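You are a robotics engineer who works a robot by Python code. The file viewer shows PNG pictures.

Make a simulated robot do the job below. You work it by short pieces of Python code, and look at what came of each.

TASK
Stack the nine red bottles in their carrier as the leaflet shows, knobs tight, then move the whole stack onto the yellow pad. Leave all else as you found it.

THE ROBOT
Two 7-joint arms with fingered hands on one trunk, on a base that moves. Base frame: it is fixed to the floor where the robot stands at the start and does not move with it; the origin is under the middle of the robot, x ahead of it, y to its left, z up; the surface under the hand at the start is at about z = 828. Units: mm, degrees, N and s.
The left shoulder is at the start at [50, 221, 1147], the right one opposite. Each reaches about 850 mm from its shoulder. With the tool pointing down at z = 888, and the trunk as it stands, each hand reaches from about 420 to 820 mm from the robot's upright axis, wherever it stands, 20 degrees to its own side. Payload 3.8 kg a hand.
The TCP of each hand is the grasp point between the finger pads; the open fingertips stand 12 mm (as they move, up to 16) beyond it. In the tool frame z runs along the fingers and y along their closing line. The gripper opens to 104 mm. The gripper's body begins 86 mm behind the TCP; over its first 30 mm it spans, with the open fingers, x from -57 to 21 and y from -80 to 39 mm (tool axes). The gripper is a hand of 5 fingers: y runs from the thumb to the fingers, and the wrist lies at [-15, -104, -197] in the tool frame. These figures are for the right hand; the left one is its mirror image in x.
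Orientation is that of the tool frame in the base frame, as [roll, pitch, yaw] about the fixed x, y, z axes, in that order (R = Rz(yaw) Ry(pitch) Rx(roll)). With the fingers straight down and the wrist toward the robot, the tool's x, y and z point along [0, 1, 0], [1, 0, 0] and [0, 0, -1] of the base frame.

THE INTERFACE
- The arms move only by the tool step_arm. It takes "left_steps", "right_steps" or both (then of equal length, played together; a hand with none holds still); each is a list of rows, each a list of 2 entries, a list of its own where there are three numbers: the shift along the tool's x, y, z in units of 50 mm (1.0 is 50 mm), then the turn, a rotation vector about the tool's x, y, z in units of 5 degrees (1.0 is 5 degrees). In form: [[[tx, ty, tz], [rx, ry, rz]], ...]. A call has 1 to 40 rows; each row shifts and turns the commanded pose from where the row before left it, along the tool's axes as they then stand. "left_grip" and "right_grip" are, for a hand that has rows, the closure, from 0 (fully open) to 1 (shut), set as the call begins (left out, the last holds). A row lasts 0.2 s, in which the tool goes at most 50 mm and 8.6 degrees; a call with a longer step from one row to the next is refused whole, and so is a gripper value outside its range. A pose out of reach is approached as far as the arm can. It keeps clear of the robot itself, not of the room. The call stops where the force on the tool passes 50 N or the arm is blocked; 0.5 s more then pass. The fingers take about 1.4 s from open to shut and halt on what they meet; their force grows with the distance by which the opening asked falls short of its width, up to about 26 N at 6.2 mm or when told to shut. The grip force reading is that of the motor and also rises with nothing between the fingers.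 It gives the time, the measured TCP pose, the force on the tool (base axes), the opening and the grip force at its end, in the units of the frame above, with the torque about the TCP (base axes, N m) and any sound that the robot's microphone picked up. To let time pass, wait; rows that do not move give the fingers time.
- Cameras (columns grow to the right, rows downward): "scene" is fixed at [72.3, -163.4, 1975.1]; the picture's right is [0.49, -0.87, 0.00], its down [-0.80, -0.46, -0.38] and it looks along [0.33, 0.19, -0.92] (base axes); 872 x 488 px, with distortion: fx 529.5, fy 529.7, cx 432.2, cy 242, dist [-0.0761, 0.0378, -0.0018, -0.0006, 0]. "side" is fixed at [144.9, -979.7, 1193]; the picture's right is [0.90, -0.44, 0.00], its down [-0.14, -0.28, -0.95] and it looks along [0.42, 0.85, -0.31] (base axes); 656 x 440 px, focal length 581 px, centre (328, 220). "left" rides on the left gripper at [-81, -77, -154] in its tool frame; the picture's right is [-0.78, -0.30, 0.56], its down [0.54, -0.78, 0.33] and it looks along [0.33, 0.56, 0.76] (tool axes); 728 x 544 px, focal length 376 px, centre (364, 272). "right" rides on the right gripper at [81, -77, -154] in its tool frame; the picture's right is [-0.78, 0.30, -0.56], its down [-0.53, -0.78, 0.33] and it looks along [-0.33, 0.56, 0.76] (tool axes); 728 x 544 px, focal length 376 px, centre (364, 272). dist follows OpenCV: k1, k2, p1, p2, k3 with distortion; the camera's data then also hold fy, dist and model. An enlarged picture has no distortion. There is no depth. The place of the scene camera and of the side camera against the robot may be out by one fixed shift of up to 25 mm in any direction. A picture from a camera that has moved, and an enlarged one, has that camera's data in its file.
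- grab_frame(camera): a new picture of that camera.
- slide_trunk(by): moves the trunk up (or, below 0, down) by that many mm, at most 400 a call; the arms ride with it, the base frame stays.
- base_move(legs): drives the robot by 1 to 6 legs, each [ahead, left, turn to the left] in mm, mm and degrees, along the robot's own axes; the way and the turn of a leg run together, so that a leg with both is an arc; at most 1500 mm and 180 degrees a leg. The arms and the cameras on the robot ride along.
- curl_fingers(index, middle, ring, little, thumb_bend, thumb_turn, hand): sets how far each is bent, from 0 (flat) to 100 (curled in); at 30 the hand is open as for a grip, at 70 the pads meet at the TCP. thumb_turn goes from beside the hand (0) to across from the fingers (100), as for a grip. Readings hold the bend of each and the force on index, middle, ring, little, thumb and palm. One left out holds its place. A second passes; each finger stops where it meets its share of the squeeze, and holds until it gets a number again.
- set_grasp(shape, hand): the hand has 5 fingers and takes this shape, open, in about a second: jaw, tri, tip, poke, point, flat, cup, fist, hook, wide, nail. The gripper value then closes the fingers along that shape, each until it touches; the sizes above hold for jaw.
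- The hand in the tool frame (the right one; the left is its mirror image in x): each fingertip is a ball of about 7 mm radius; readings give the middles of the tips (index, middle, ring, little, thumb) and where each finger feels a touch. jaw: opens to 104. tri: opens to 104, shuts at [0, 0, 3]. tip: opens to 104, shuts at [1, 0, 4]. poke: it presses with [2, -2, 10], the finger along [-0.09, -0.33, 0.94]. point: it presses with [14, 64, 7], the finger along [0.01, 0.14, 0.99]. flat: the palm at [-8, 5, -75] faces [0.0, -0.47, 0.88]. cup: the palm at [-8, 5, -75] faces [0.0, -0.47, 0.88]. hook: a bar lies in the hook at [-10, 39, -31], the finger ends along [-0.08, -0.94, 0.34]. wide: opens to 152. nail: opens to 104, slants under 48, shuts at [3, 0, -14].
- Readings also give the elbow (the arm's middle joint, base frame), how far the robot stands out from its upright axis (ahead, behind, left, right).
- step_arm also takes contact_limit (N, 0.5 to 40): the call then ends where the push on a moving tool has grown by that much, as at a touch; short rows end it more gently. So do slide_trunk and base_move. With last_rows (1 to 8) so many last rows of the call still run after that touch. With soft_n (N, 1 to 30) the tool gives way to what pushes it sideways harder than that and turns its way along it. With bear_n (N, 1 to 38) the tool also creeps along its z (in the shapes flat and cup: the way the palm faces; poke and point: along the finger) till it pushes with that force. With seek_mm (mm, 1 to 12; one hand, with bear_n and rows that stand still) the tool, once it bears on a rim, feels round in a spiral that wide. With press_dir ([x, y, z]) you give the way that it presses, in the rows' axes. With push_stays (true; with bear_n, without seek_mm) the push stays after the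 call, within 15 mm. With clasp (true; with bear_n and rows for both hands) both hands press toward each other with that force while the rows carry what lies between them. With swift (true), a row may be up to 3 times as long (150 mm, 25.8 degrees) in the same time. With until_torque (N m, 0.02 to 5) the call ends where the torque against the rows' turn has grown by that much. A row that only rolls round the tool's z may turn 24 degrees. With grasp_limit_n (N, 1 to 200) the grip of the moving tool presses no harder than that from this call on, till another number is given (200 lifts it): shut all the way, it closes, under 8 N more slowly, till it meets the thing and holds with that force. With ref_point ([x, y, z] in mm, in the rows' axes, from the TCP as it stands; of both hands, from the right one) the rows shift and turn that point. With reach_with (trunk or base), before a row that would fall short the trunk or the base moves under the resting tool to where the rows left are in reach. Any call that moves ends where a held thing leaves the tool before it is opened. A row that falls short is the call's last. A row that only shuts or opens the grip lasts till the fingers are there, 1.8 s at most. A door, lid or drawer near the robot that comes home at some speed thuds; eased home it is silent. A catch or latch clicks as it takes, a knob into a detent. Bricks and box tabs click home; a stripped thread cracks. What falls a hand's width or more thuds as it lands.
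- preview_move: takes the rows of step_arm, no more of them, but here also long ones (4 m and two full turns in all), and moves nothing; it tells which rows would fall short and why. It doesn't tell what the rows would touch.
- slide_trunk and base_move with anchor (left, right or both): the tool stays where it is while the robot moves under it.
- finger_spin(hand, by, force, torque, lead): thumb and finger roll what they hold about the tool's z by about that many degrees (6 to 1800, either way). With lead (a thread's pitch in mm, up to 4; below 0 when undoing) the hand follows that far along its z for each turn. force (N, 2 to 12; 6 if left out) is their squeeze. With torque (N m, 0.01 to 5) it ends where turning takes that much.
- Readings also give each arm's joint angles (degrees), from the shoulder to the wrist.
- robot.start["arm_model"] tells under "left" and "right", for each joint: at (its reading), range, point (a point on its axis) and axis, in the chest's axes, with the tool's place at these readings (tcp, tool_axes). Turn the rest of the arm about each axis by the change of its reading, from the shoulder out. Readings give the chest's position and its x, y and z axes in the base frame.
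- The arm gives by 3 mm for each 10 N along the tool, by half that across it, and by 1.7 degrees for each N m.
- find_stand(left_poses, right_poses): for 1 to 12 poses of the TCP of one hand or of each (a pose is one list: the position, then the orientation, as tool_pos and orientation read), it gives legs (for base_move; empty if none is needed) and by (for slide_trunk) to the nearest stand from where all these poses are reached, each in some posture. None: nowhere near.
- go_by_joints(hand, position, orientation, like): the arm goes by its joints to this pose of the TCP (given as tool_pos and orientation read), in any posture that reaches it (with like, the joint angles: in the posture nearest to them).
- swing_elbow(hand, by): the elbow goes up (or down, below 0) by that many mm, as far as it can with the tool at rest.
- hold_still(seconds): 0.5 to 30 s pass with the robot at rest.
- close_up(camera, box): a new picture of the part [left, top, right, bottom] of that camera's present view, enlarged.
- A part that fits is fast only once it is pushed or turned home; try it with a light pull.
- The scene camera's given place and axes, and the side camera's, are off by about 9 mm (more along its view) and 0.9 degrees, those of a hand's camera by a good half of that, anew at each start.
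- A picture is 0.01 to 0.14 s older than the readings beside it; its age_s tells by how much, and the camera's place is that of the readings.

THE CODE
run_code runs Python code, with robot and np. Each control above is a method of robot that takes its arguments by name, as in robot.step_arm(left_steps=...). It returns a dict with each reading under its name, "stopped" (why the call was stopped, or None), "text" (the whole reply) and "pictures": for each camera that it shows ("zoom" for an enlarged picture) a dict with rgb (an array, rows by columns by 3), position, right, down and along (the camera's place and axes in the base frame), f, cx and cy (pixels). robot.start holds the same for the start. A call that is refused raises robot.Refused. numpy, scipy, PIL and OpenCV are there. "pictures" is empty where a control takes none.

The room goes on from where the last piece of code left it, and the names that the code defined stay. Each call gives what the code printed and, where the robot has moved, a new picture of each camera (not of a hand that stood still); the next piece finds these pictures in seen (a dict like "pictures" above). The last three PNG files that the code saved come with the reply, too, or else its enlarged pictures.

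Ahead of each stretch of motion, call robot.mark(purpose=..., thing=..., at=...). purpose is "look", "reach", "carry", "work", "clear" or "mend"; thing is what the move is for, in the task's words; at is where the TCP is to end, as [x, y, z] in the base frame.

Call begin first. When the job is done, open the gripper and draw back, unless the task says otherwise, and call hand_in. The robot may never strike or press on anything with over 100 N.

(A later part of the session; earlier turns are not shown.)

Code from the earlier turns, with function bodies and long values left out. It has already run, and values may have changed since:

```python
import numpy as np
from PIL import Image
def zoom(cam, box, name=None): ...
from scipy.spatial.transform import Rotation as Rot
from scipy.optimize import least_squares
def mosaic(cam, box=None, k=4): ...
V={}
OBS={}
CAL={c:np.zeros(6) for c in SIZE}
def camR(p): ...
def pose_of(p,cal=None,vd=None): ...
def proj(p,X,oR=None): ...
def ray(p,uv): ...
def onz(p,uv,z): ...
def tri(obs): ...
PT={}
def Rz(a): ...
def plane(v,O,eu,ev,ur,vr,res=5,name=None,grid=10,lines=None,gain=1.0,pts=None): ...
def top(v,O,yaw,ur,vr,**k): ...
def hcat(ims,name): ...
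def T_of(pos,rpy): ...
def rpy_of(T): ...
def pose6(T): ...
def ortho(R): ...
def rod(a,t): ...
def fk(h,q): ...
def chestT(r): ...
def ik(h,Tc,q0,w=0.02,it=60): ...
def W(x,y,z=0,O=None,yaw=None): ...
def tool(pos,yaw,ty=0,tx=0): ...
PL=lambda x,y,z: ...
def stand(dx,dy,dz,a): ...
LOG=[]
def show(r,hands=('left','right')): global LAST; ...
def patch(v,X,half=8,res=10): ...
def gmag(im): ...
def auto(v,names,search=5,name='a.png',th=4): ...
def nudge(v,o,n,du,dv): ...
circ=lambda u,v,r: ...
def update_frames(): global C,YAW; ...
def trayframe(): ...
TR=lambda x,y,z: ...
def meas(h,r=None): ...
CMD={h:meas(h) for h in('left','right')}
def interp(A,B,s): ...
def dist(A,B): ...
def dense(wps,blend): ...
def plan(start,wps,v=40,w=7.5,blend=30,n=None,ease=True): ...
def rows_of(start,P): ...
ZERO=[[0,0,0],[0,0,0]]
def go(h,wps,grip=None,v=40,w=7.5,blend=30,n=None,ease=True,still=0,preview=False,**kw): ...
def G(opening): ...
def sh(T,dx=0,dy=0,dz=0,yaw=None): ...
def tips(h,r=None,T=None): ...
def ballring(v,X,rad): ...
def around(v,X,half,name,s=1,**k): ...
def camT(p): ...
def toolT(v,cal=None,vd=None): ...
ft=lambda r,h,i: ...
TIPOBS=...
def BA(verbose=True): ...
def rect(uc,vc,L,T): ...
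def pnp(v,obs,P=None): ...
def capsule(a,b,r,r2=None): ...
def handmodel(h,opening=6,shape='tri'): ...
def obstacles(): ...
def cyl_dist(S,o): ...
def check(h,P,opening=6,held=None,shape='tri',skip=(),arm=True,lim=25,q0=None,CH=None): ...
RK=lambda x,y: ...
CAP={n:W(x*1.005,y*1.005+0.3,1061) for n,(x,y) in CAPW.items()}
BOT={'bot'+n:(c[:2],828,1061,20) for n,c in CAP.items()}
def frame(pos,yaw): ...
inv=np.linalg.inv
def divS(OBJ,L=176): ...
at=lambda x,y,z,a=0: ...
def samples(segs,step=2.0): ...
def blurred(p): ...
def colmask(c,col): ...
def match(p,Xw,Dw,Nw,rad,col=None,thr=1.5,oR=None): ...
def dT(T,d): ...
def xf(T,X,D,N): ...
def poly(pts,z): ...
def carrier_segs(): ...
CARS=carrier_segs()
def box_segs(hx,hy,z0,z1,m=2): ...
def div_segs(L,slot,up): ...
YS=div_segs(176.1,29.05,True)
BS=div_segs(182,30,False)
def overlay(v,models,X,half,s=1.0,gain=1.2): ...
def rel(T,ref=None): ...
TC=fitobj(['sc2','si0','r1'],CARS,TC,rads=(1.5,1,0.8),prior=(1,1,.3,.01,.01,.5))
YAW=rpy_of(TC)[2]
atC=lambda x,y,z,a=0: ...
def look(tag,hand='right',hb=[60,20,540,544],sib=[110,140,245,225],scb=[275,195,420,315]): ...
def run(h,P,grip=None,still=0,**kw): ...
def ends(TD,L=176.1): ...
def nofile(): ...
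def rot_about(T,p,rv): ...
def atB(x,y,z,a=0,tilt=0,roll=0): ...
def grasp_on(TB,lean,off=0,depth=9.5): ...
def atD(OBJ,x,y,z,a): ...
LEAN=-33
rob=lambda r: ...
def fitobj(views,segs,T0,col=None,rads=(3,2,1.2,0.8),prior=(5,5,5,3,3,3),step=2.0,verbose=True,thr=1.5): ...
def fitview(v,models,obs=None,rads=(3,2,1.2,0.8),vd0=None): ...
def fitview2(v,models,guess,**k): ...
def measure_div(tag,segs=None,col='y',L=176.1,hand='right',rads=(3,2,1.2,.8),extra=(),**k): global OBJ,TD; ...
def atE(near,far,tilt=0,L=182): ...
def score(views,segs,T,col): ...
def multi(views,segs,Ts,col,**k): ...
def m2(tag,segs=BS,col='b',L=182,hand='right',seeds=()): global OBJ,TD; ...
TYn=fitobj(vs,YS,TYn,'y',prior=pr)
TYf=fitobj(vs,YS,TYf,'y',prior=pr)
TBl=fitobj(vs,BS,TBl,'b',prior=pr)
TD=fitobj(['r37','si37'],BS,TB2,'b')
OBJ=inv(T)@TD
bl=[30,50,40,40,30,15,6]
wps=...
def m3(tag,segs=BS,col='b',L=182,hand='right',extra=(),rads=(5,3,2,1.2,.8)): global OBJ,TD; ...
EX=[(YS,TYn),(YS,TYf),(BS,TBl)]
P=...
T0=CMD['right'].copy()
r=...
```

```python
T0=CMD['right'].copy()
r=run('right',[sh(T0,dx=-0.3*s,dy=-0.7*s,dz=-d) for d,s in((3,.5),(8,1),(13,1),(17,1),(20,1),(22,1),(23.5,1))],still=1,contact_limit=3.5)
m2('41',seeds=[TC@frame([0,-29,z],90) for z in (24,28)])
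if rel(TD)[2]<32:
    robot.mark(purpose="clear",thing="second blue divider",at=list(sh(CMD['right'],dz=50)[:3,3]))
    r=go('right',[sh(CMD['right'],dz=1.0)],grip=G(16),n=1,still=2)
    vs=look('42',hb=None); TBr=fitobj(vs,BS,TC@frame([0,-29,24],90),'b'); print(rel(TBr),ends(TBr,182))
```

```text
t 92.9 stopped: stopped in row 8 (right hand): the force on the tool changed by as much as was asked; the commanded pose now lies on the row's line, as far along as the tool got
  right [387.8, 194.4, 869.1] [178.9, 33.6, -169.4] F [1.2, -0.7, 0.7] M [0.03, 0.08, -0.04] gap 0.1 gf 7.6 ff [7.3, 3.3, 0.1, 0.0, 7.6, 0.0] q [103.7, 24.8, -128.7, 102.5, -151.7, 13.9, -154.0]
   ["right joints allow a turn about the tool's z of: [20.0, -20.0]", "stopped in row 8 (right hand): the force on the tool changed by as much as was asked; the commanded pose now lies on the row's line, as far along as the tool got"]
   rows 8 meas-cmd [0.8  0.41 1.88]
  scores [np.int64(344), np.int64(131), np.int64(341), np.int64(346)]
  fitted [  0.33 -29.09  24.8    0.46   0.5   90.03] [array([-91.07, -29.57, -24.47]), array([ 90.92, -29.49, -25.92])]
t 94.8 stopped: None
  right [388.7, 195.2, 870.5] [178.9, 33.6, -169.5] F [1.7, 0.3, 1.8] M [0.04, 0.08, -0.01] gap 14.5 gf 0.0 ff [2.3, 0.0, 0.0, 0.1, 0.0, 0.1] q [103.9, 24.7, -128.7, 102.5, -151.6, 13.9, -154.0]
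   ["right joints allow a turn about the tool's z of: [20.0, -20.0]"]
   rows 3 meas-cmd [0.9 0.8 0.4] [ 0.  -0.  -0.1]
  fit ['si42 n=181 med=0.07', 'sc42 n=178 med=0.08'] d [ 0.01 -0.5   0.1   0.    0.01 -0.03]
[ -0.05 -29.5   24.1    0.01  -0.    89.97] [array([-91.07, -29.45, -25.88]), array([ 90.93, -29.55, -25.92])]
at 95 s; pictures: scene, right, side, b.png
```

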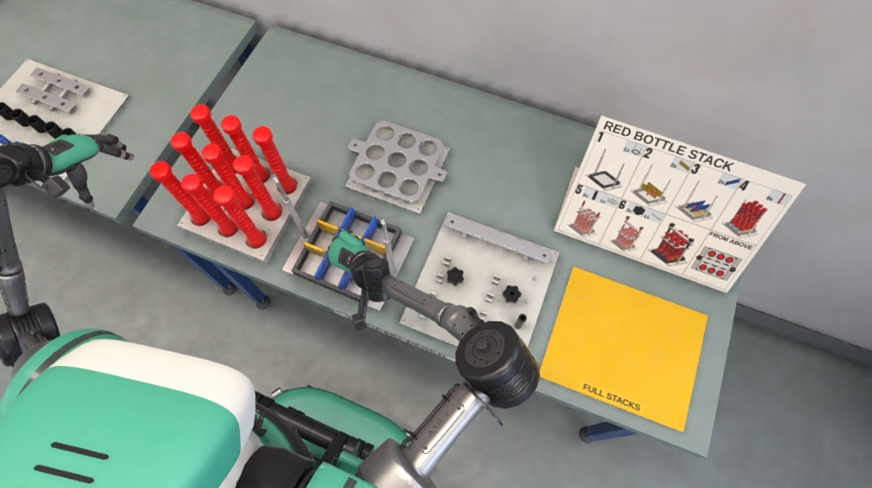

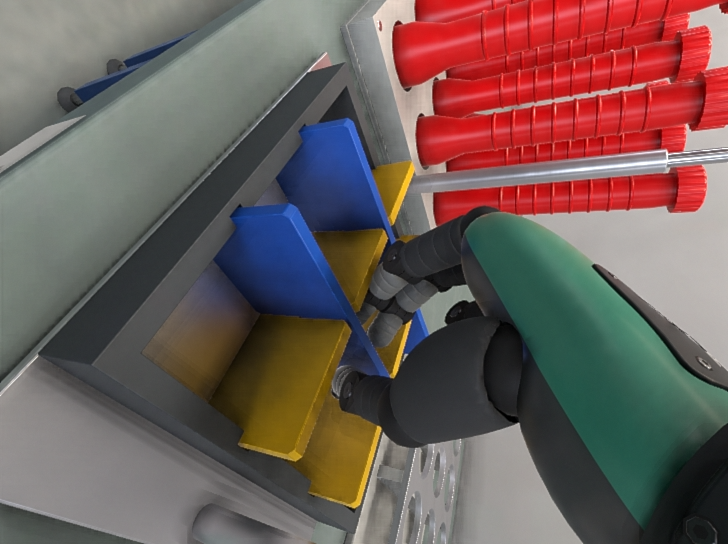

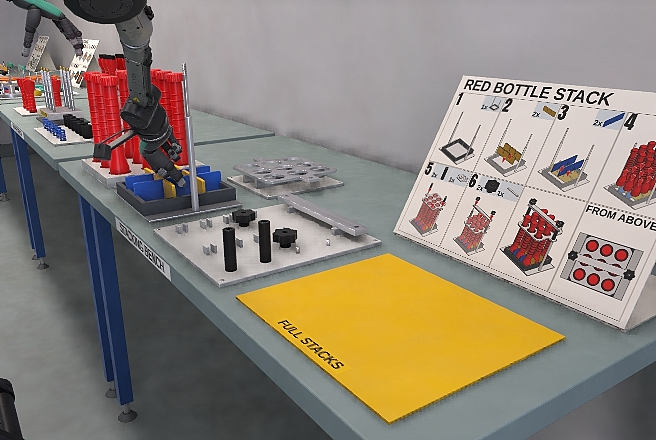

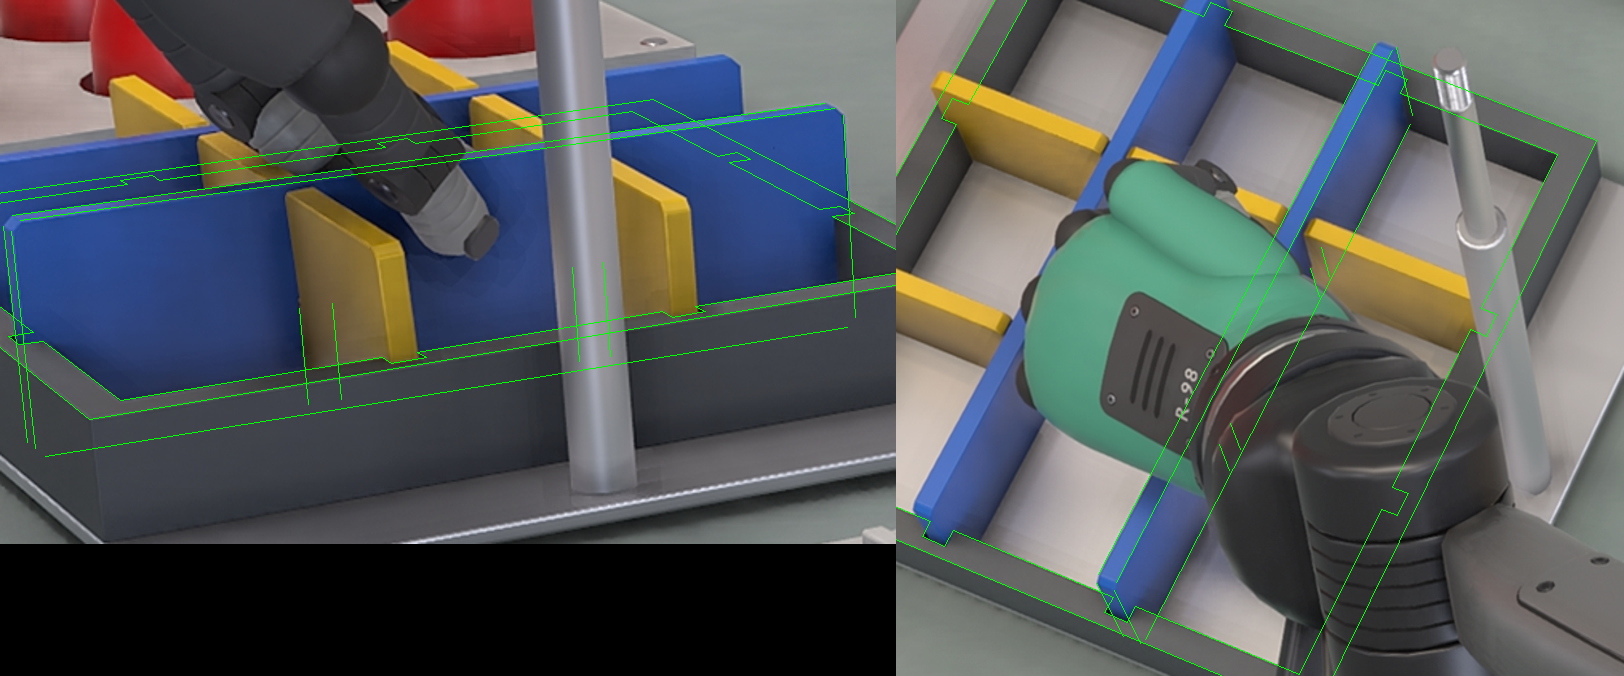

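```python
CMD['left']=T_of(np.mean([l['left_tool_pos'] for l in LOG[1:] if 'left_tool_pos' in l],0),LAST['left_orientation']); print(CMD['left'][:3,3],LAST['left_tool_pos'],LAST['left_orientation'],LAST['chest position'])
CELL={'NR':(-60,-58.1),'MR':(0,-58.1),'FR':(60,-58.1),'NM':(-60,0),'MM':(0,0),'FM':(60,0),'NL':(-60,58.1),'ML':(0,58.1),'FL':(60,58.1)}
HB=YAW-44
ZG=1057.5
def bt(x,y,z): return tool(W(x,y,z),HB,0,-3)
def capxy(n): return (inv(TC)@[*CAP[n],1])[:2]
botS=lambda:[[0,0,z,r] for z,r in[(5,19.5),(25,16),(50,16),(75,16),(100,16),(125,16),(150,16),(175,18),(195,22),(212,22)]]
def carry_wps(n,dz=0,off=(0,0)):
    x0,y0=capxy(n); x1,y1=np.array(CELL[n])+off; H=ZG+72
    w=[bt(x0,y0,H)]
    if n[0]=='M':
        w+=[bt(x0+2,min(y0-20,215),H),bt(50,140,H),bt(48,max(y1+40,35),H)] if y0>260 else [bt(50,140,H),bt(48,max(y1+40,35),H)]
    elif n[0]=='F': w+=[bt(x0-10,min(y0-40,190),H),bt(x1+2,110,H)]
    w+=[bt(x1,y1,H),bt(x1,y1,ZG+dz)]
    return w
_B=dict(BOT); q=np.array(LAST['left_joint angles']); cur=CMD['left']
for n in CELL:
    x0,y0=capxy(n); BOT.pop('bot'+n)
    P=plan(cur,[sh(cur,dz=max(0,1132-cur[2,3])+1),bt(x0,y0,1132),bt(x0,y0,ZG)],40,blend=35); print(n); q=check('left',P,50,q0=q,lim=15)
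    w=carry_wps(n,3); P=plan(P[-1],w,32,blend=[18]+[35]*(len(w)-3)+[15]); q=check('left',P,39,held=botS(),q0=q,lim=15)
    cur=P[-1]; BOT['c'+n]=(W(*CELL[n])[:2],827,1064,19.5)
BOT=_B
wr=[sh(CMD['right'],dx=2,dz=48),tool(W(-75,-25,945),YAW+70,LEAN,-4),tool(W(-100,-110,990),YAW+25,-20,-4),tool(W(-60,-290,1090),YAW,0,0),tool(W(40,-340,1165),YAW,0,0)]
P=go('right',wr,v=40,blend=[20,40,50,60],preview=True); check('right',P,16,lim=30);
```

```text
[ 204.15  602.79 1109.34] [204.3, 603.6, 1108.7] [-180.0, 0.0, 97.3] [-106.8, 91.0, 1209.4]
NR
  check left rows 10 joint margin 11 q_end [-11.  99.  19. 118. 111. -50. -18.] []
  check left rows 14 joint margin 4 q_end [-44. 143.  55. 121.  88. -35.  42.] []
MR
  check left rows 12 joint margin 5 q_end [-40. 113.  43. 101. 122. -45. -27.] [((6.3, 0.0), ('thumb', 'cNR')), ((8.8, 0.0), ('fingers', 'cNR'))]
  check left rows 15 joint margin 1 q_end [-50. 146.  57. 107.  96. -35.  29.] []
FR
  check left rows 12 joint margin 2 q_end [-55. 126.  53.  80. 132. -47. -36.] [((6.5, 0.0), ('thumb', 'cMR')), ((8.9, 0.0), ('fingers', 'cMR'))]
  check left rows 15 joint margin -23 q_end [-61. 147.  66.  92. 100. -40.  16.] []
NM
  check left rows 14 joint margin -16 q_end [-22.  87.  36. 109. 109. -64. -29.] [((6.4, 0.0), ('thumb', 'cFR')), ((8.9, 0.0), ('fingers', 'cFR'))]
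  check left rows 15 joint margin 13 q_end [-37. 134.  46. 124.  94. -32.  30.] [((7.2, 14.0), ('fingers', 'cNR')), ((9.5, 12.0), ('held', 'cNR'))]
MM
  check left rows 13 joint margin 14 q_end [-38. 108.  40.  92. 127. -52. -40.] [((5.9, 0.0), ('thumb', 'cNM')), ((8.3, 0.0), ('fingers', 'cNM')), ((9.2, 0.0), ('fingers', 'cNR'))]
  check left rows 16 joint margin 9 q_end [-45. 138.  51. 111. 102. -33.  18.] [((7.2, 15.0), ('fingers', 'cMR')), ((9.5, 13.0), ('held', 'cMR'))]
FM
  check left rows 13 joint margin 10 q_end [-56. 122.  52.  71. 137. -54. -49.] [((6.0, 0.0), ('thumb', 'cMM')), ((8.5, 0.0), ('fingers', 'cMM')), ((9.3, 0.0), ('fingers', 'cMR')), ((14.4, 4.0), ('thumb', 'rodLup'))]
  check left rows 15 joint margin 4 q_end [-54. 143.  56.  95. 110. -36.   6.] [((7.2, 14.0), ('fingers', 'cFR')), ((9.5, 12.0), ('held', 'cFR'))]
NL
  check left rows 15 joint margin 4 q_end [-19.  83.  35.  98. 111. -72. -42.] [((6.1, 0.0), ('thumb', 'cFM')), ((8.5, 0.0), ('fingers', 'cFM')), ((9.4, 0.0), ('fingers', 'cFR')), ((14.3, 4.0), ('thumb', 'rodLup'))]
  check left rows 16 joint margin 19 q_end [-31. 124.  38. 125. 101. -34.  15.] [((7.2, 15.0), ('fingers', 'cNM')), ((9.5, 13.0), ('held', 'cNM'))]
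ML
  check left rows 13 joint margin 19 q_end [-39. 106.  40.  80. 133. -59. -53.] [((6.2, 0.0), ('thumb', 'cNL')), ((8.7, 0.0), ('fingers', 'cNL')), ((9.5, 0.0), ('fingers', 'cNM'))]
  check left rows 16 joint margin 17 q_end [-41. 129.  46. 112. 109. -34.   6.] [((7.2, 15.0), ('fingers', 'cMM')), ((9.5, 13.0), ('held', 'cMM')), ((14.2, 11.0), ('thumb', 'rodLup'))]
FL
  check left rows 13 joint margin 5 q_end [-61. 122.  55.  56. 142. -62. -60.] [((6.3, 0.0), ('thumb', 'cML')), ((8.8, 0.0), ('fingers', 'cML')), ((9.6, 0.0), ('fingers', 'cMM'))]
  check left rows 16 joint margin 6 q_end [-51. 136.  52.  97. 116. -36.  -5.] [((7.2, 15.0), ('fingers', 'cFM')), ((9.5, 13.0), ('held', 'cFM'))]
20 every row is in reach
right fingertips at the last pose, as now bent (base frame): [[484.0, -98.0, 1162.0], [484.0, -116.0, 1162.0], [465.0, -135.0, 1221.0], [465.0, -146.0, 1228.0], [453.0, -111.0, 1162.0]]
  check right rows 20 joint margin 7 q_end [ 114.   63.  -88.  102. -101.   78. -140.] [((18.2, 0.0), ('palm', 'rodR')), ((20.7, 0.0), ('palm', 'rodRup')), ((20.8, 0.0), ('wrist', 'rodR')), ((23.3, 0.0), ('wrist', 'rodRup'))]
at 95 s; pictures: scene, side
```

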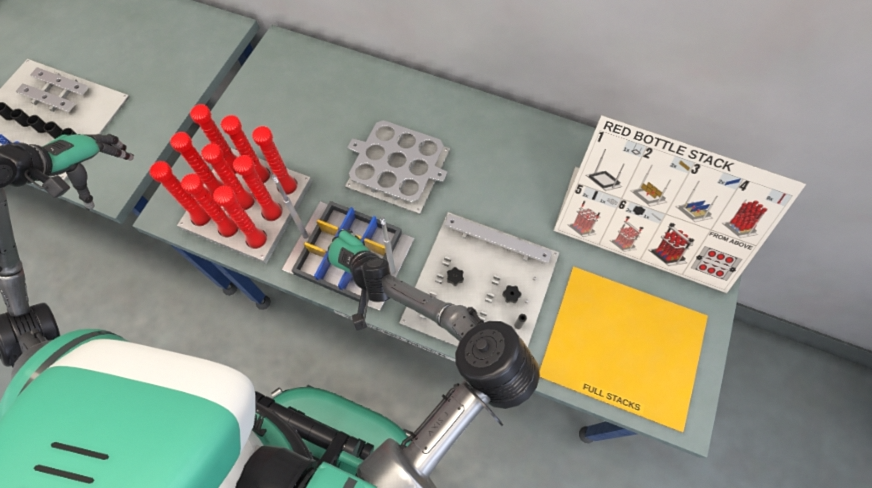

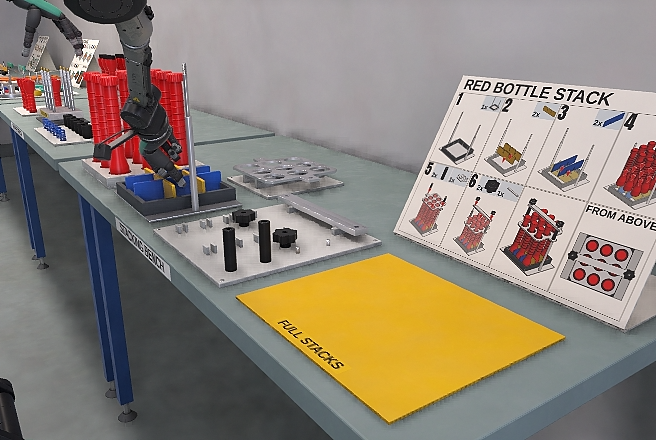

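```python
P=[]
for n in ['NR','MR','FR']:
    x0,y0=capxy(n); P+=[bt(x0,y0,1132),bt(x0,y0,ZG)]+carry_wps(n,3)+[bt(*CELL[n],1132)]
print(len(P)); print(robot.preview_move(left_steps=rows_of(CMD['left'],P))['text'])
P=[]
for n in ['FM','NL','FL']:
    x0,y0=capxy(n); P+=[bt(x0,y0,1132),bt(x0,y0,ZG)]+carry_wps(n,3)+[bt(*CELL[n],1132)]
print(len(P)); print(robot.preview_move(left_steps=rows_of(CMD['left'],P))['text'])
```

```text
22
every row is in reach
left fingertips at the last pose, as now bent (base frame): [[497.0, 134.0, 1134.0], [508.0, 147.0, 1133.0], [519.0, 160.0, 1137.0], [525.0, 175.0, 1156.0], [407.0, 209.0, 1129.0]]
22
every row is in reach
left fingertips at the last pose, as now bent (base frame): [[483.0, 250.0, 1134.0], [494.0, 263.0, 1133.0], [504.0, 276.0, 1137.0], [510.0, 290.0, 1156.0], [392.0, 324.0, 1129.0]]
at 95 s; pictures: scene, side
```

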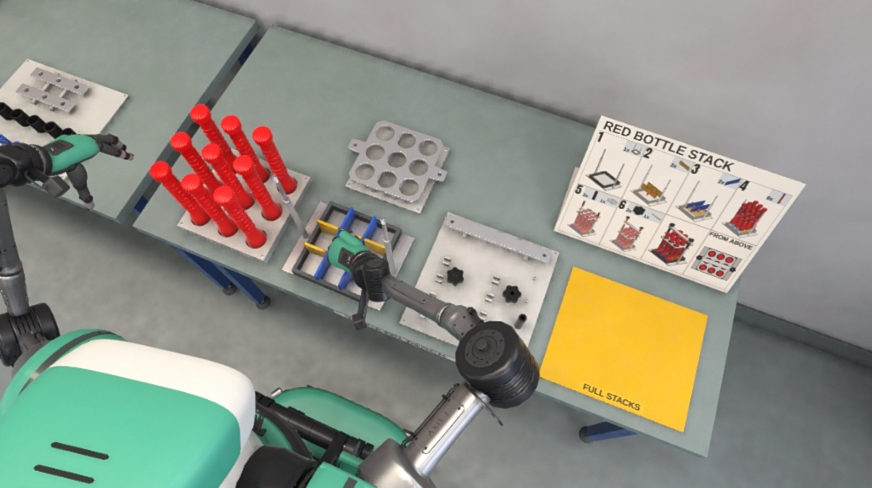

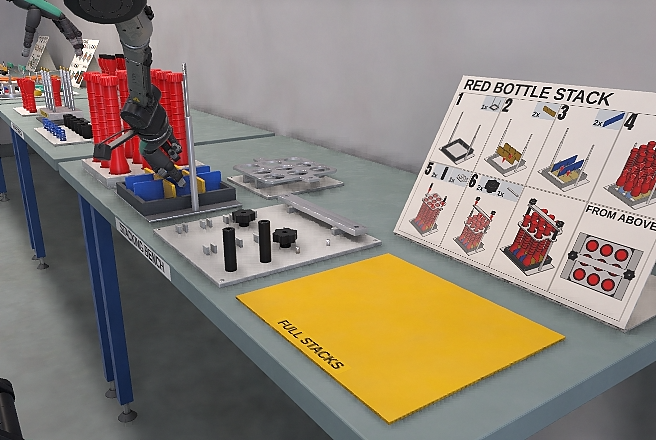

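```python
def run2(PL_,PR_,gl=None,gr=None,still=0,**kw):
    a={'left_steps':rows_of(CMD['left'],PL_)+[ZERO]*still,'right_steps':rows_of(CMD['right'],PR_)+[ZERO]*still}
    if gl is not None: a['left_grip']=float(gl)
    if gr is not None: a['right_grip']=float(gr)
    r=show(robot.step_arm(**a,**kw))
    for h,P in(('left',PL_),('right',PR_)):
        if P: CMD[h]=P[-1]
        M=meas(h); d=M[:3,3]-CMD[h][:3,3]; print('  ',h,'meas-cmd',d,np.degrees(Rot.from_matrix(M[:3,:3]@CMD[h][:3,:3].T).as_rotvec()))
        if r['stopped'] or np.linalg.norm(d)>5: CMD[h]=M
    return r
x0,y0=capxy('NR')
robot.mark(purpose="reach",thing="red bottle 1",at=list(bt(x0,y0,ZG)[:3,3]))
r=show(robot.set_grasp(shape='tri',hand='left'),['left']); print(r['left_fingertips'])
PR_=plan(CMD['right'],wr,40,blend=[20,40,50,60])
PL_=plan(CMD['left'],[bt(x0-20,y0+25,1115),bt(x0,y0,1105),bt(x0,y0,1083)],40,blend=[30,10],n=len(PR_))
check('left',PL_,60,lim=20)
r=run2(PL_,PR_,gl=G(54),still=1); print(r['left_fingertips'],r['left_elbow'])
V['l43']=mosaic('left',[200,0,728,544],3); V['si43']=mosaic('side',[60,30,170,130],6); V['sc43']=mosaic('scene',[275,195,420,315],6)
T=CMD['left']; tp=tips('left',T=T)
hcat([around('si43',T[:3,3],(170,150),None,s=2.5,lines=[ballring('si43',X,7) for X in tp[[0,1,4]]],gain=1.4,step=0),around('l43',T[:3,3],(300,300),None,s=1.3,lines=[ballring('l43',X,7) for X in tips('left',T=toolT('l43'))[[0,1,4]]],gain=1.3,step=0)],'a.png');
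```

```text
t 95.7 stopped: None
  left [204.3, 603.6, 1108.7] [-180.0, 0.0, 97.3] F [-0.1, -0.1, 0.3] M [-0.02, -0.01, -0.03] gap 102.2 gf 0.1 ff [0.0, 0.1, 0.0, 0.0, 0.0, 0.0] q [6.6, 53.2, 44.9, 119.8, 65.5, -106.9, 1.9]
[[-7.5, 57.5, 3.5], [9.4, 58.7, 3.4], [24.9, -6.3, -52.1], [37.0, -8.6, -55.7], [0.3, -58.7, 1.8]]
  check left rows 20 joint margin 12 q_end [-13.  98.  25. 117. 112. -54. -17.] [((16.1, 19.0), ('thumb', 'botNR')), ((19.0, 19.0), ('fingers', 'botNR'))]
t 100.3 stopped: None
  left [306.4, 425.0, 1082.9] [177.0, 0.0, 53.5] F [0.4, 0.6, 0.5] M [-0.02, 0.01, 0.0] gap 55.0 gf 0.1 ff [0.0, 0.0, 0.1, 0.0, 0.0, 0.0] q [31.0, 66.9, -4.3, 116.7, 89.2, -80.8, -11.8]
  right [469.0, -109.1, 1166.0] [-179.7, 0.0, 97.3] F [0.1, 0.5, -0.1] M [0.03, 0.01, 0.01] gap 14.5 gf 0.0 ff [0.0, 0.0, 0.0, 0.0, 0.1, 0.0] q [118.7, 63.4, -93.5, 102.2, -99.0, 76.8, -139.9]
   ["left joints allow a turn about the tool's z of: [160.0, -180.0]", "right joints allow a turn about the tool's z of: [130.0, -20.0]"]
   left meas-cmd [ 1.54  1.06 -0.1 ] [0.   0.   0.29]
   right meas-cmd [-0.39 -0.27  1.  ] [-0.04  0.3   0.09]
[[-8.3, 33.8, 3.7], [9.8, 33.9, 2.9], [24.7, -8.9, -55.2], [36.0, -8.7, -61.4], [0.0, -35.1, 3.2]] [-53.1, 589.9, 1116.5]
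at 100 s; pictures: scene, right, left, side, a.png
```

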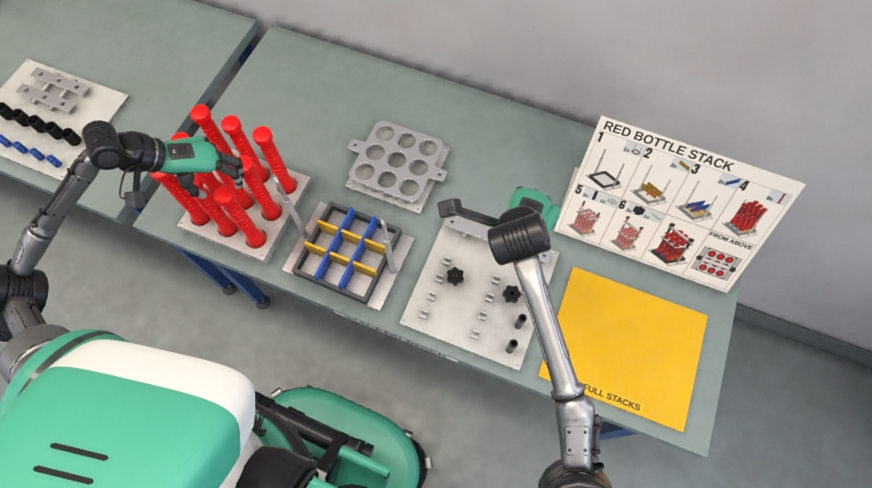

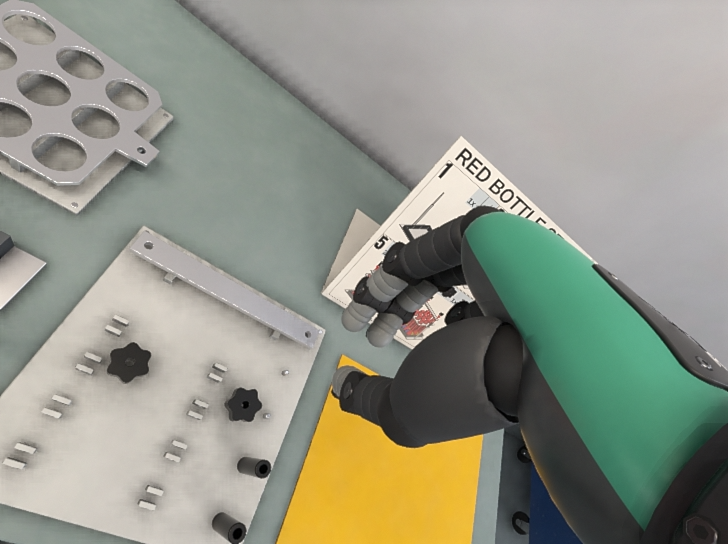

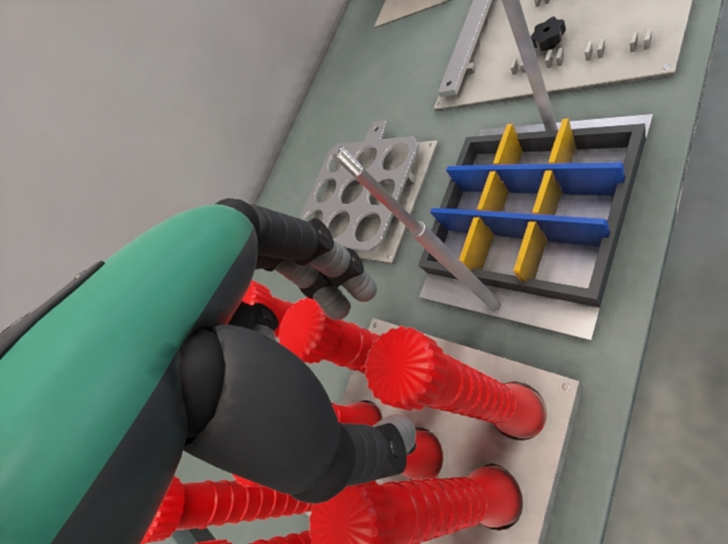

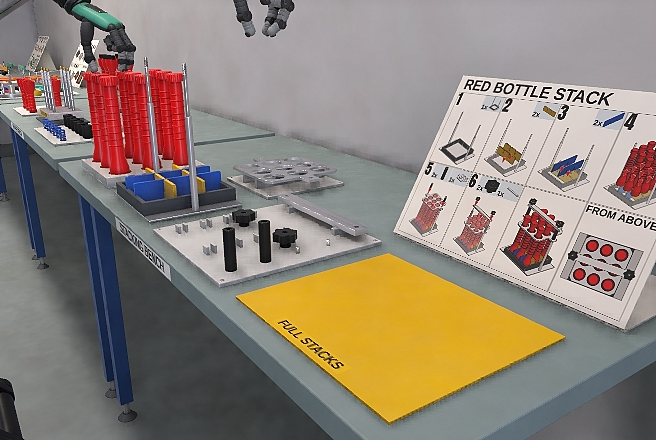

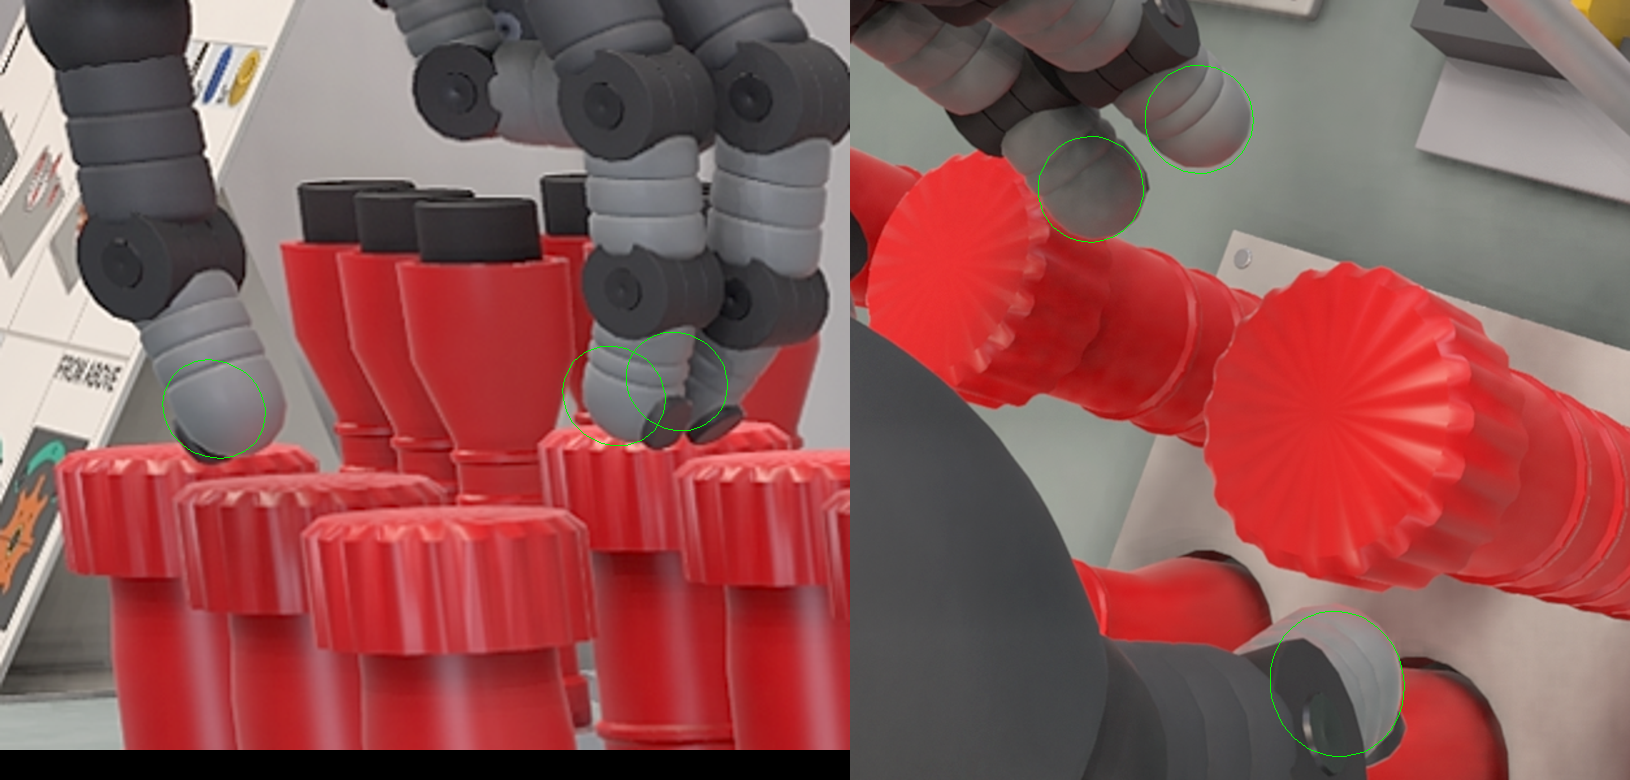

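```python
o=auto('l43','bFL bNL bNR foNL foNR fiNL kNR kFR rodL sNL sNR earR tNL tFL barL knob1'.split())
tpw=tips('left',T=CMD['left']); ftl=np.array(LAST['left_fingertips'])
q=proj('si43',tpw); TIP43=[('l43','si43',ftl[4],q[4]+[8.4,-.8],2.5),('l43','si43',ftl[0],q[0]+[8,-.4],2.5)]
q=proj('l43',tips('left',T=toolT('l43'))); TIP43+=[('l43','l43',ftl[0],q[0]+[.8,-2.3],4),('l43','l43',ftl[1],q[1]+[1.5,0],4),('l43','l43',ftl[4],q[4]+[-.8,-6],6)]
vs=['sc43']; print(rel(fitobj(vs,CARS,TC,rads=(1.5,1,0.8),prior=(1,1,.05,.01,.01,.5))))
```

```text
fit ['sc43 n=662 med=0.05'] d [ 0.05  0.01  0.    0.    0.   -0.  ]
[ 0.05  0.01  0.    0.    0.   -0.  ]
at 100 s; pictures: a.png
```

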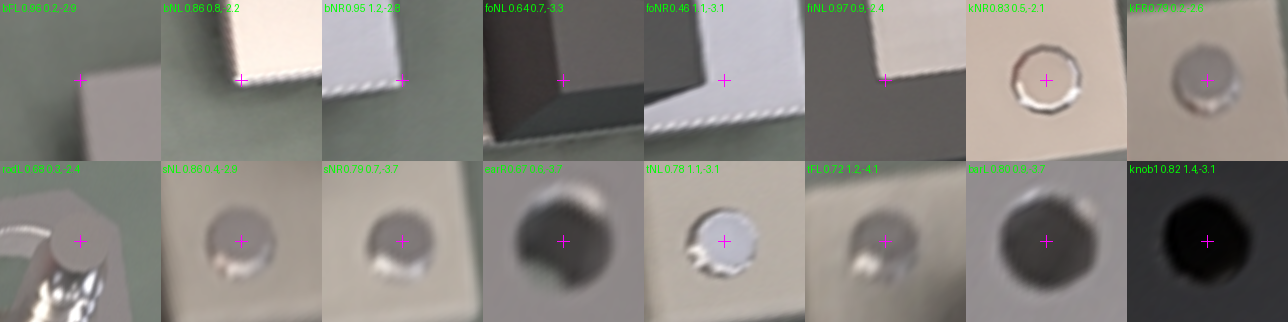

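```python
for n in('foNL','foNR'): o.pop(n)
OBS['l43']=o; TIPOBS+=TIP43
def fitmount(h,verbose=True):
    hv=[v for v in OBS if V[v]['cam']==h]
    def res(x):
        cal=x[:6]; vd={v:x[6+6*i:12+6*i] for i,v in enumerate(hv)}; r=[cal/np.array([4,4,8,.5,.5,.5])]
        for v in hv:
            p=V[v]; ob=OBS[v]; r.append(rob(((proj(p,np.array([PT[n] for n in ob]),pose_of(p,cal,vd[v]))-np.array(list(ob.values())))/1.2).ravel()/2)*2)
            r.append(vd[v]/np.array([1.1,1.1,1.1,.1,.1,.1]))
        for hw,v,X,uv,sg in TIPOBS:
            if hw in vd:
                T=toolT(hw,vd=vd[hw]); p=V[v]
                r.append((proj(p,T[:3,:3]@X+T[:3,3],pose_of(p,cal,vd[v]) if v in vd else pose_of(p))-uv)/sg)
        return np.concatenate(r)
    s=least_squares(res,np.concatenate([CAL[h]]+[V[v].get('vd',np.zeros(6)) for v in hv]),x_scale='jac')
    print('old',CAL[h]); CAL[h]=s.x[:6].copy(); print('new',CAL[h],'+-',np.sqrt(np.diag(np.linalg.inv(s.jac.T@s.jac)))[:6],'cost',s.cost)
    for i,v in enumerate(hv):
        V[v]['vd']=s.x[6+6*i:12+6*i].copy(); e=proj(v,np.array([PT[n] for n in OBS[v]]))-np.array(list(OBS[v].values())); print(v,V[v]['vd'],'rms %.2f'%np.sqrt((e**2).sum(1).mean()))
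    print(np.round(s.fun[-2*sum(t[0] in hv for t in TIPOBS):],1))
fitmount('left')
T=toolT('l43'); print(T[:3,3]-CMD['left'][:3,3],rpy_of(T))
top('l43',[*CAP['NR'][:2],1061],YAW,(-45,45),(-45,45),name='a.png',res=8,lines=[circ(0,0,19.5)]);
```

```text
old [-2.01 -1.88 15.74  0.52  0.18  0.6 ]
new [-2.07 -1.87 14.92  0.5   0.22  0.65] +- [0.34 0.33 0.46 0.06 0.07 0.06] cost 13.518725134172302
l0 [-0.84  0.41 -0.93  0.    0.04  0.03] rms 0.57
l1 [ 0.78  0.05 -0.05  0.   -0.08  0.02] rms 0.82
l43 [-0.73  0.12 -0.78  0.03  0.07 -0.07] rms 0.56
[ 0.7  0.7  0.4  0.  -0.9 -0.7 -0.9 -1.9 -0.9 -0.3 -0.5 -0.3 -0.3  0.4 -0.3 -0.2  0.1  0.5]
[2.31 0.22 0.37] [177.12   0.08  53.54]
at 100 s; pictures: a.png
```

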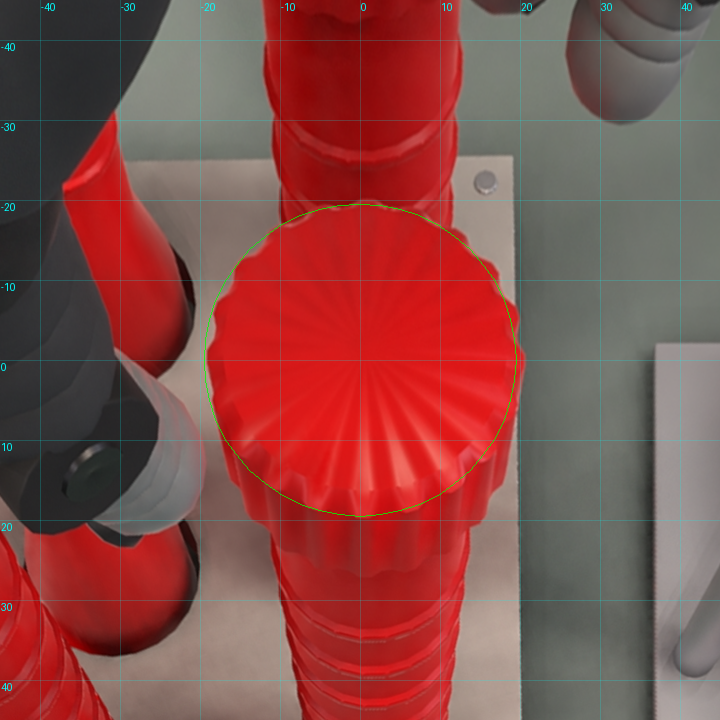

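```python
CMD['left'][:3,3]=T[:3,3]; CMD['left'][:3,:3]=Rz(0.15)@CMD['left'][:3,:3]
ZG=1057.0
r=go('left',[bt(x0,y0,1072),bt(x0,y0,ZG)],v=14,blend=5)
F0=np.array(robot.step_arm(left_steps=[ZERO]*5,left_grip=1.0,grasp_limit_n=12)['left_ft_force']) if False else None
r=go('left',[],grip=1,still=5,grasp_limit_n=12); print(r['left_fingertips']); F0=r['left_ft_force']
V['l44']=mosaic('left',[280,230,470,460],4)
robot.mark(purpose="carry",thing="red bottle 1",at=list(bt(*CELL['NR'],ZG+3)[:3,3]))
BOT.pop('botNR')
w=carry_wps('NR',62)
r=go('left',w,v=32,blend=[18,6],still=3); print(r['left_fingertips'])
V['l45']=mosaic('left',[280,100,728,544],3); V['si45']=mosaic('side',[110,30,219,220],6); V['sc45']=mosaic('scene',[250,170,395,315],6)
hcat([Image.fromarray(V['si45']['rgb']),Image.fromarray(V['sc45']['rgb'])],'a.png');
```

```text
t 101.3 stopped: None
  left [302.9, 424.1, 1057.0] [177.0, 0.1, 53.1] F [-0.3, 0.2, -0.7] M [0.0, -0.02, -0.01] gap 55.0 gf 0.0 ff [0.1, 0.0, 0.0, 0.0, 0.1, 0.0] q [23.8, 67.1, -1.5, 117.9, 88.1, -77.4, -13.7]
   ["left joints allow a turn about the tool's z of: [160.0, -170.0]"]
   rows 4 meas-cmd [-1.96  0.16  0.  ] [-0.08  0.06 -0.11]
t 103.4 stopped: None
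  left [302.9, 424.1, 1057.1] [177.0, 0.0, 53.1] F [0.2, 0.2, -0.1] M [-0.01, -0.04, 0.0] gap 32.1 gf 10.5 ff [5.6, 3.4, 0.0, 0.0, 9.1, 0.1] q [23.8, 67.1, -1.5, 117.9, 88.1, -77.4, -13.7]
   ["left joints allow a turn about the tool's z of: [160.0, -170.0]"]
   rows 5 meas-cmd [-1.96  0.16  0.1 ] [ 0.    0.   -0.11]
[[-8.7, 21.4, 3.3], [9.1, 21.0, 2.7], [25.4, -7.0, -62.9], [37.2, -6.7, -68.0], [-0.3, -25.4, 3.5]]
t 106.8 stopped: None
  left [333.1, 159.0, 1119.5] [177.0, 0.0, 53.1] F [0.4, -0.2, 0.4] M [-0.01, -0.04, 0.02] gap 30.4 gf 12.3 ff [7.4, 4.1, 0.1, 0.0, 11.5, 0.0] q [68.4, 29.9, -43.6, 118.8, 62.6, -92.9, 25.1]
   ["left joints allow a turn about the tool's z of: [180.0, -170.0]"]
   rows 16 meas-cmd [-1.71  0.71  0.5 ] [ 0.    0.   -0.11]
[[-8.7, 21.4, 3.3], [9.2, 20.0, 3.5], [24.9, -4.0, -66.0], [37.7, -5.2, -70.1], [-1.1, -25.5, 2.7]]
at 107 s; pictures: scene, left, side, a.png
```

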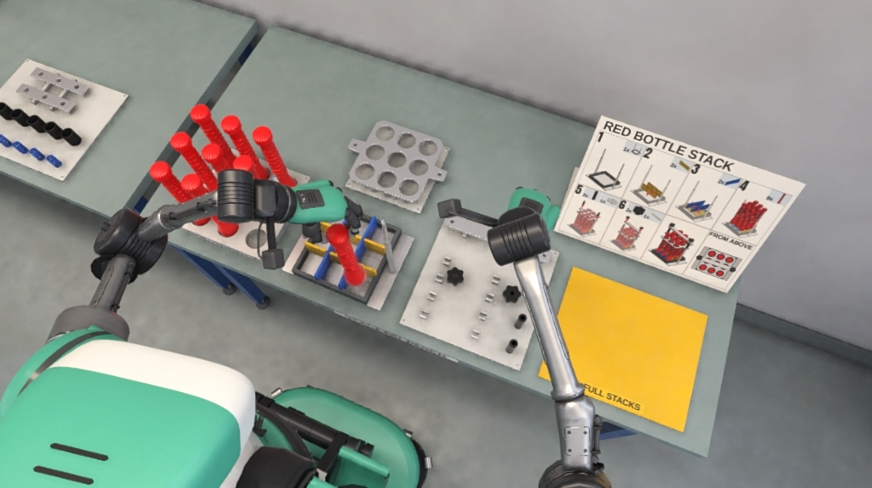

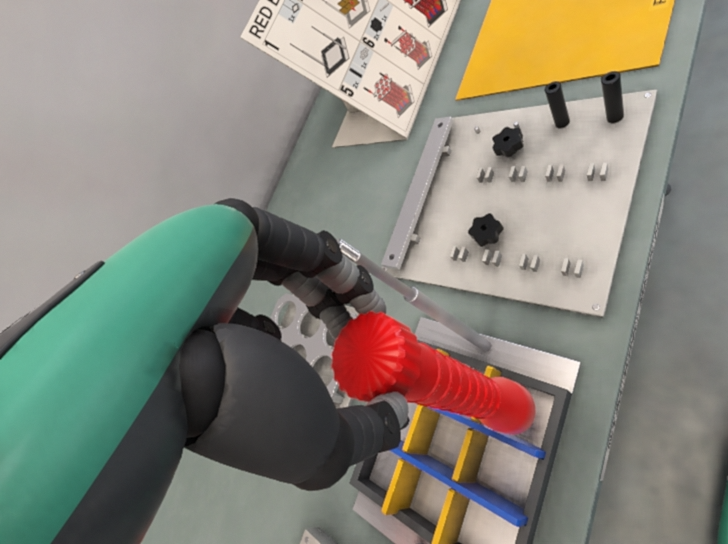

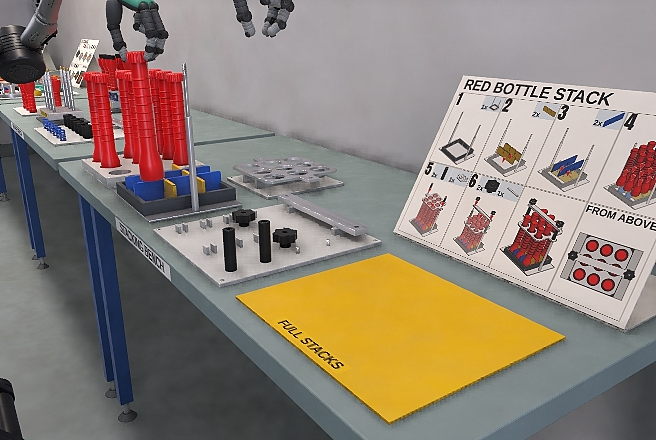

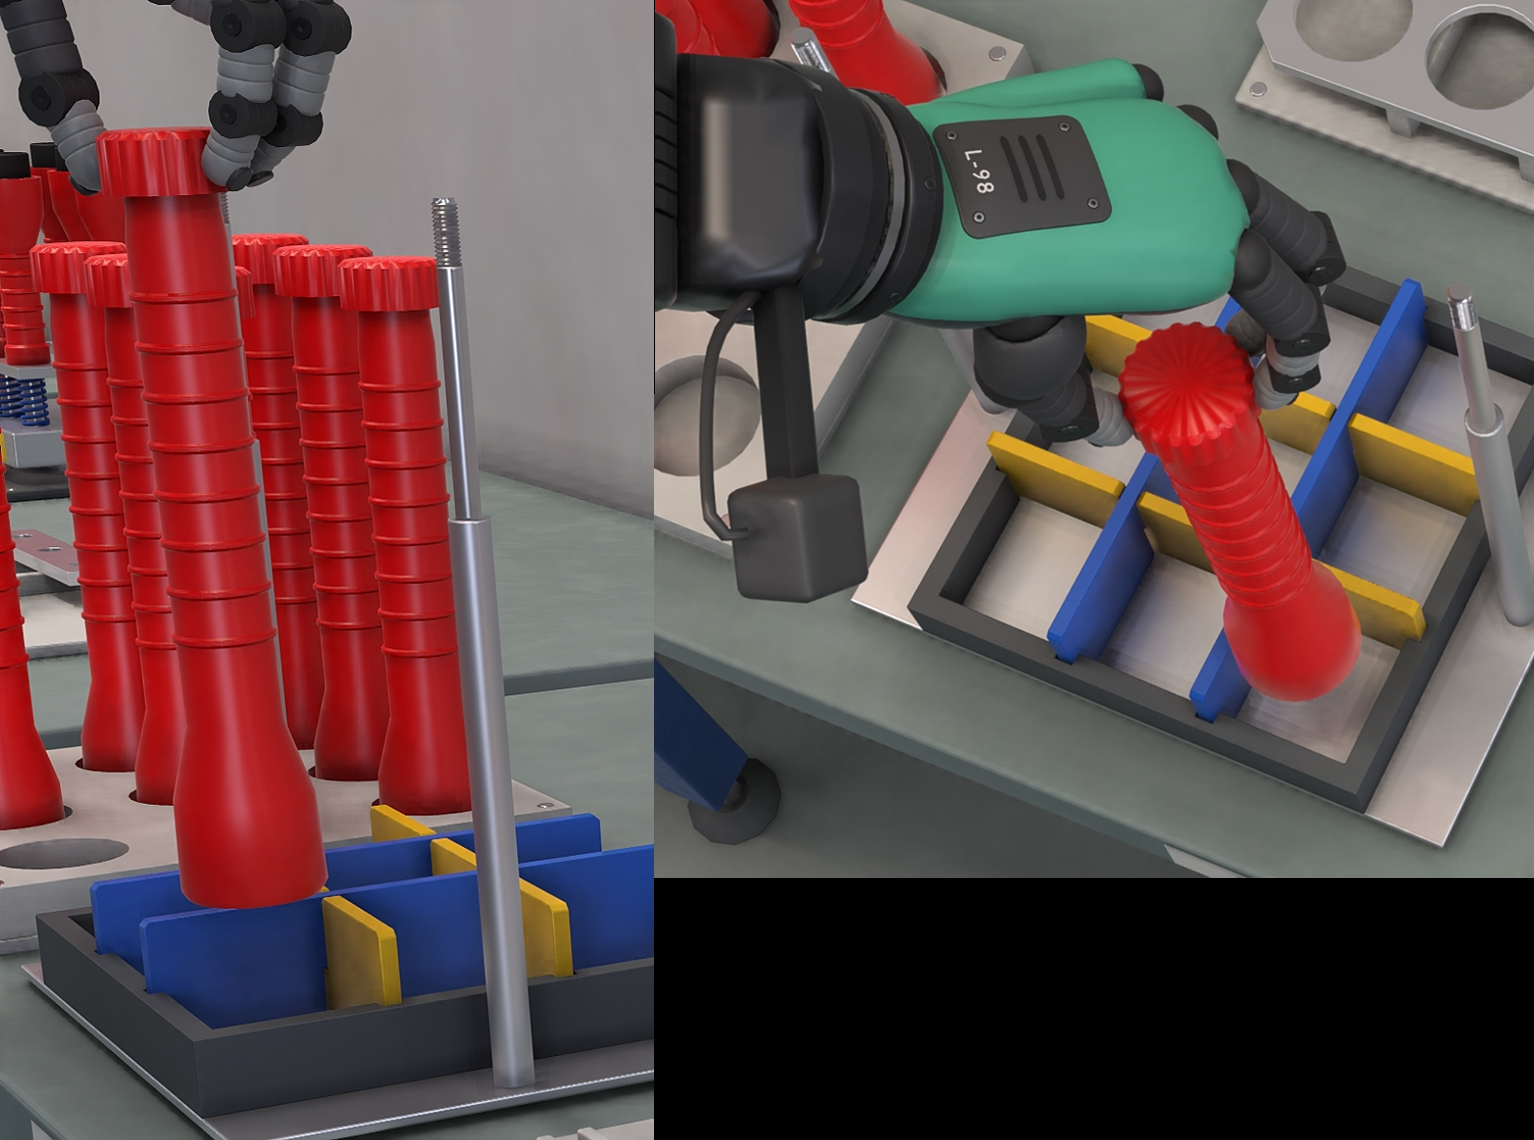

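```python
LB=237.0
def rev_segs(v,T,cyls,rims):
    """outline of a turned part as seen from view v; cyls (r,z0,z1), rims (r,z,which)"""
    o=pose_of(V[v])[0]; c=inv(T)@[*o,1]; a0=np.arctan2(c[1],c[0]); d=np.hypot(c[0],c[1]); S=[]; NN=[[1,0,0],[-1,0,0]]
    for r_,z0,z1 in cyls:
        if d>r_*1.05:
            for s in(-1,1):
                a=a0+s*np.arccos(r_/d); S.append(((r_*np.cos(a),r_*np.sin(a),z0),(r_*np.cos(a),r_*np.sin(a),z1),NN))
    for r_,z,wh in rims:
        lo,hi={'near':(-80,80),'far':(100,260),'all':(0,360)}[wh]; n=max(8,int((hi-lo)/360*2*np.pi*r_/1.2)); A=a0+np.radians(np.linspace(lo,hi,n+1))
        for a,b in zip(A[:-1],A[1:]): S.append(((r_*np.cos(a),r_*np.sin(a),z),(r_*np.cos(b),r_*np.sin(b),z),NN))
    return S
def bottle_segs(v,T,L=None):
    L=L or LB
    return rev_segs(v,T,[(19.6,-3,-16),(15.1,-50,-170),(22,-L+20,-L+3)],[(21.7,-L,'near'),(19.0,-0.5,'far')])
def fitrev(views,segf,T0,col=None,rads=(3,2,1.2,0.8),prior=(5,5,5,3,3,.001),verbose=True,thr=1.5):
    d=np.zeros(6)
    for rm in rads:
        M=[]
        for v in views:
            p=V[v]; oR=pose_of(p); sc=p['f']/np.linalg.norm(T0[:3,3]-oR[0]); X,D,N=samples(segf(v,dT(T0,d)),1.5)
            ok,m,n=match(p,*xf(dT(T0,d),X,D,N),max(2.0,round(rm*sc)),col,thr); M.append((p,oR,X[ok],m[ok],n[ok],sc))
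        def raw(d):
            T=dT(T0,d); return [((proj(p,X@T[:3,:3].T+T[:3,3],oR)-m)*n).sum(1)/sc for p,oR,X,m,n,sc in M]
        s=least_squares(lambda d:np.r_[0.4*rob(np.concatenate(raw(d))/(rm*0.3)),d/np.array(prior)],d); d=s.x
    if verbose: print('  fit',['%s n=%d med=%.2f'%(v,len(e),np.median(np.abs(e)) if len(e) else 0) for v,e in zip(views,raw(d))],'d',d)
    return dT(T0,d)
def bot_info(T,L=None): return (inv(TC)@T[:,3])[:3],(inv(TC)@T@[0,0,-(L or LB),1])[:3]
Tb0=frame(W(*CELL['NR'],1061+62),0)
im=plane('si45',[*Tb0[:2,3],0],[0.986,-0.165,0],[0,0,-1],(-40,40),(-1135,-865),res=4)
Tb=fitrev(['si45','sc45'],bottle_segs,Tb0,'r',rads=(4,3,2,1.2)); print(bot_info(Tb))
hcat([im,overlay('si45',[(bottle_segs('si45',Tb),Tb)],Tb[:3,3]-[0,0,120],(150,440),1.2),overlay('sc45',[(bottle_segs('sc45',Tb),Tb)],Tb[:3,3]-[0,0,120],(200,260),2)],'a.png');
```

```text
fit ['si45 n=270 med=0.30', 'sc45 n=283 med=0.37'] d [-4.96 -1.11  2.89  0.23 -1.01  0.  ]
(array([-64.68, -58.46, 272.69]), array([-60.74, -58.15,  35.72]))
at 107 s; pictures: a.png
```

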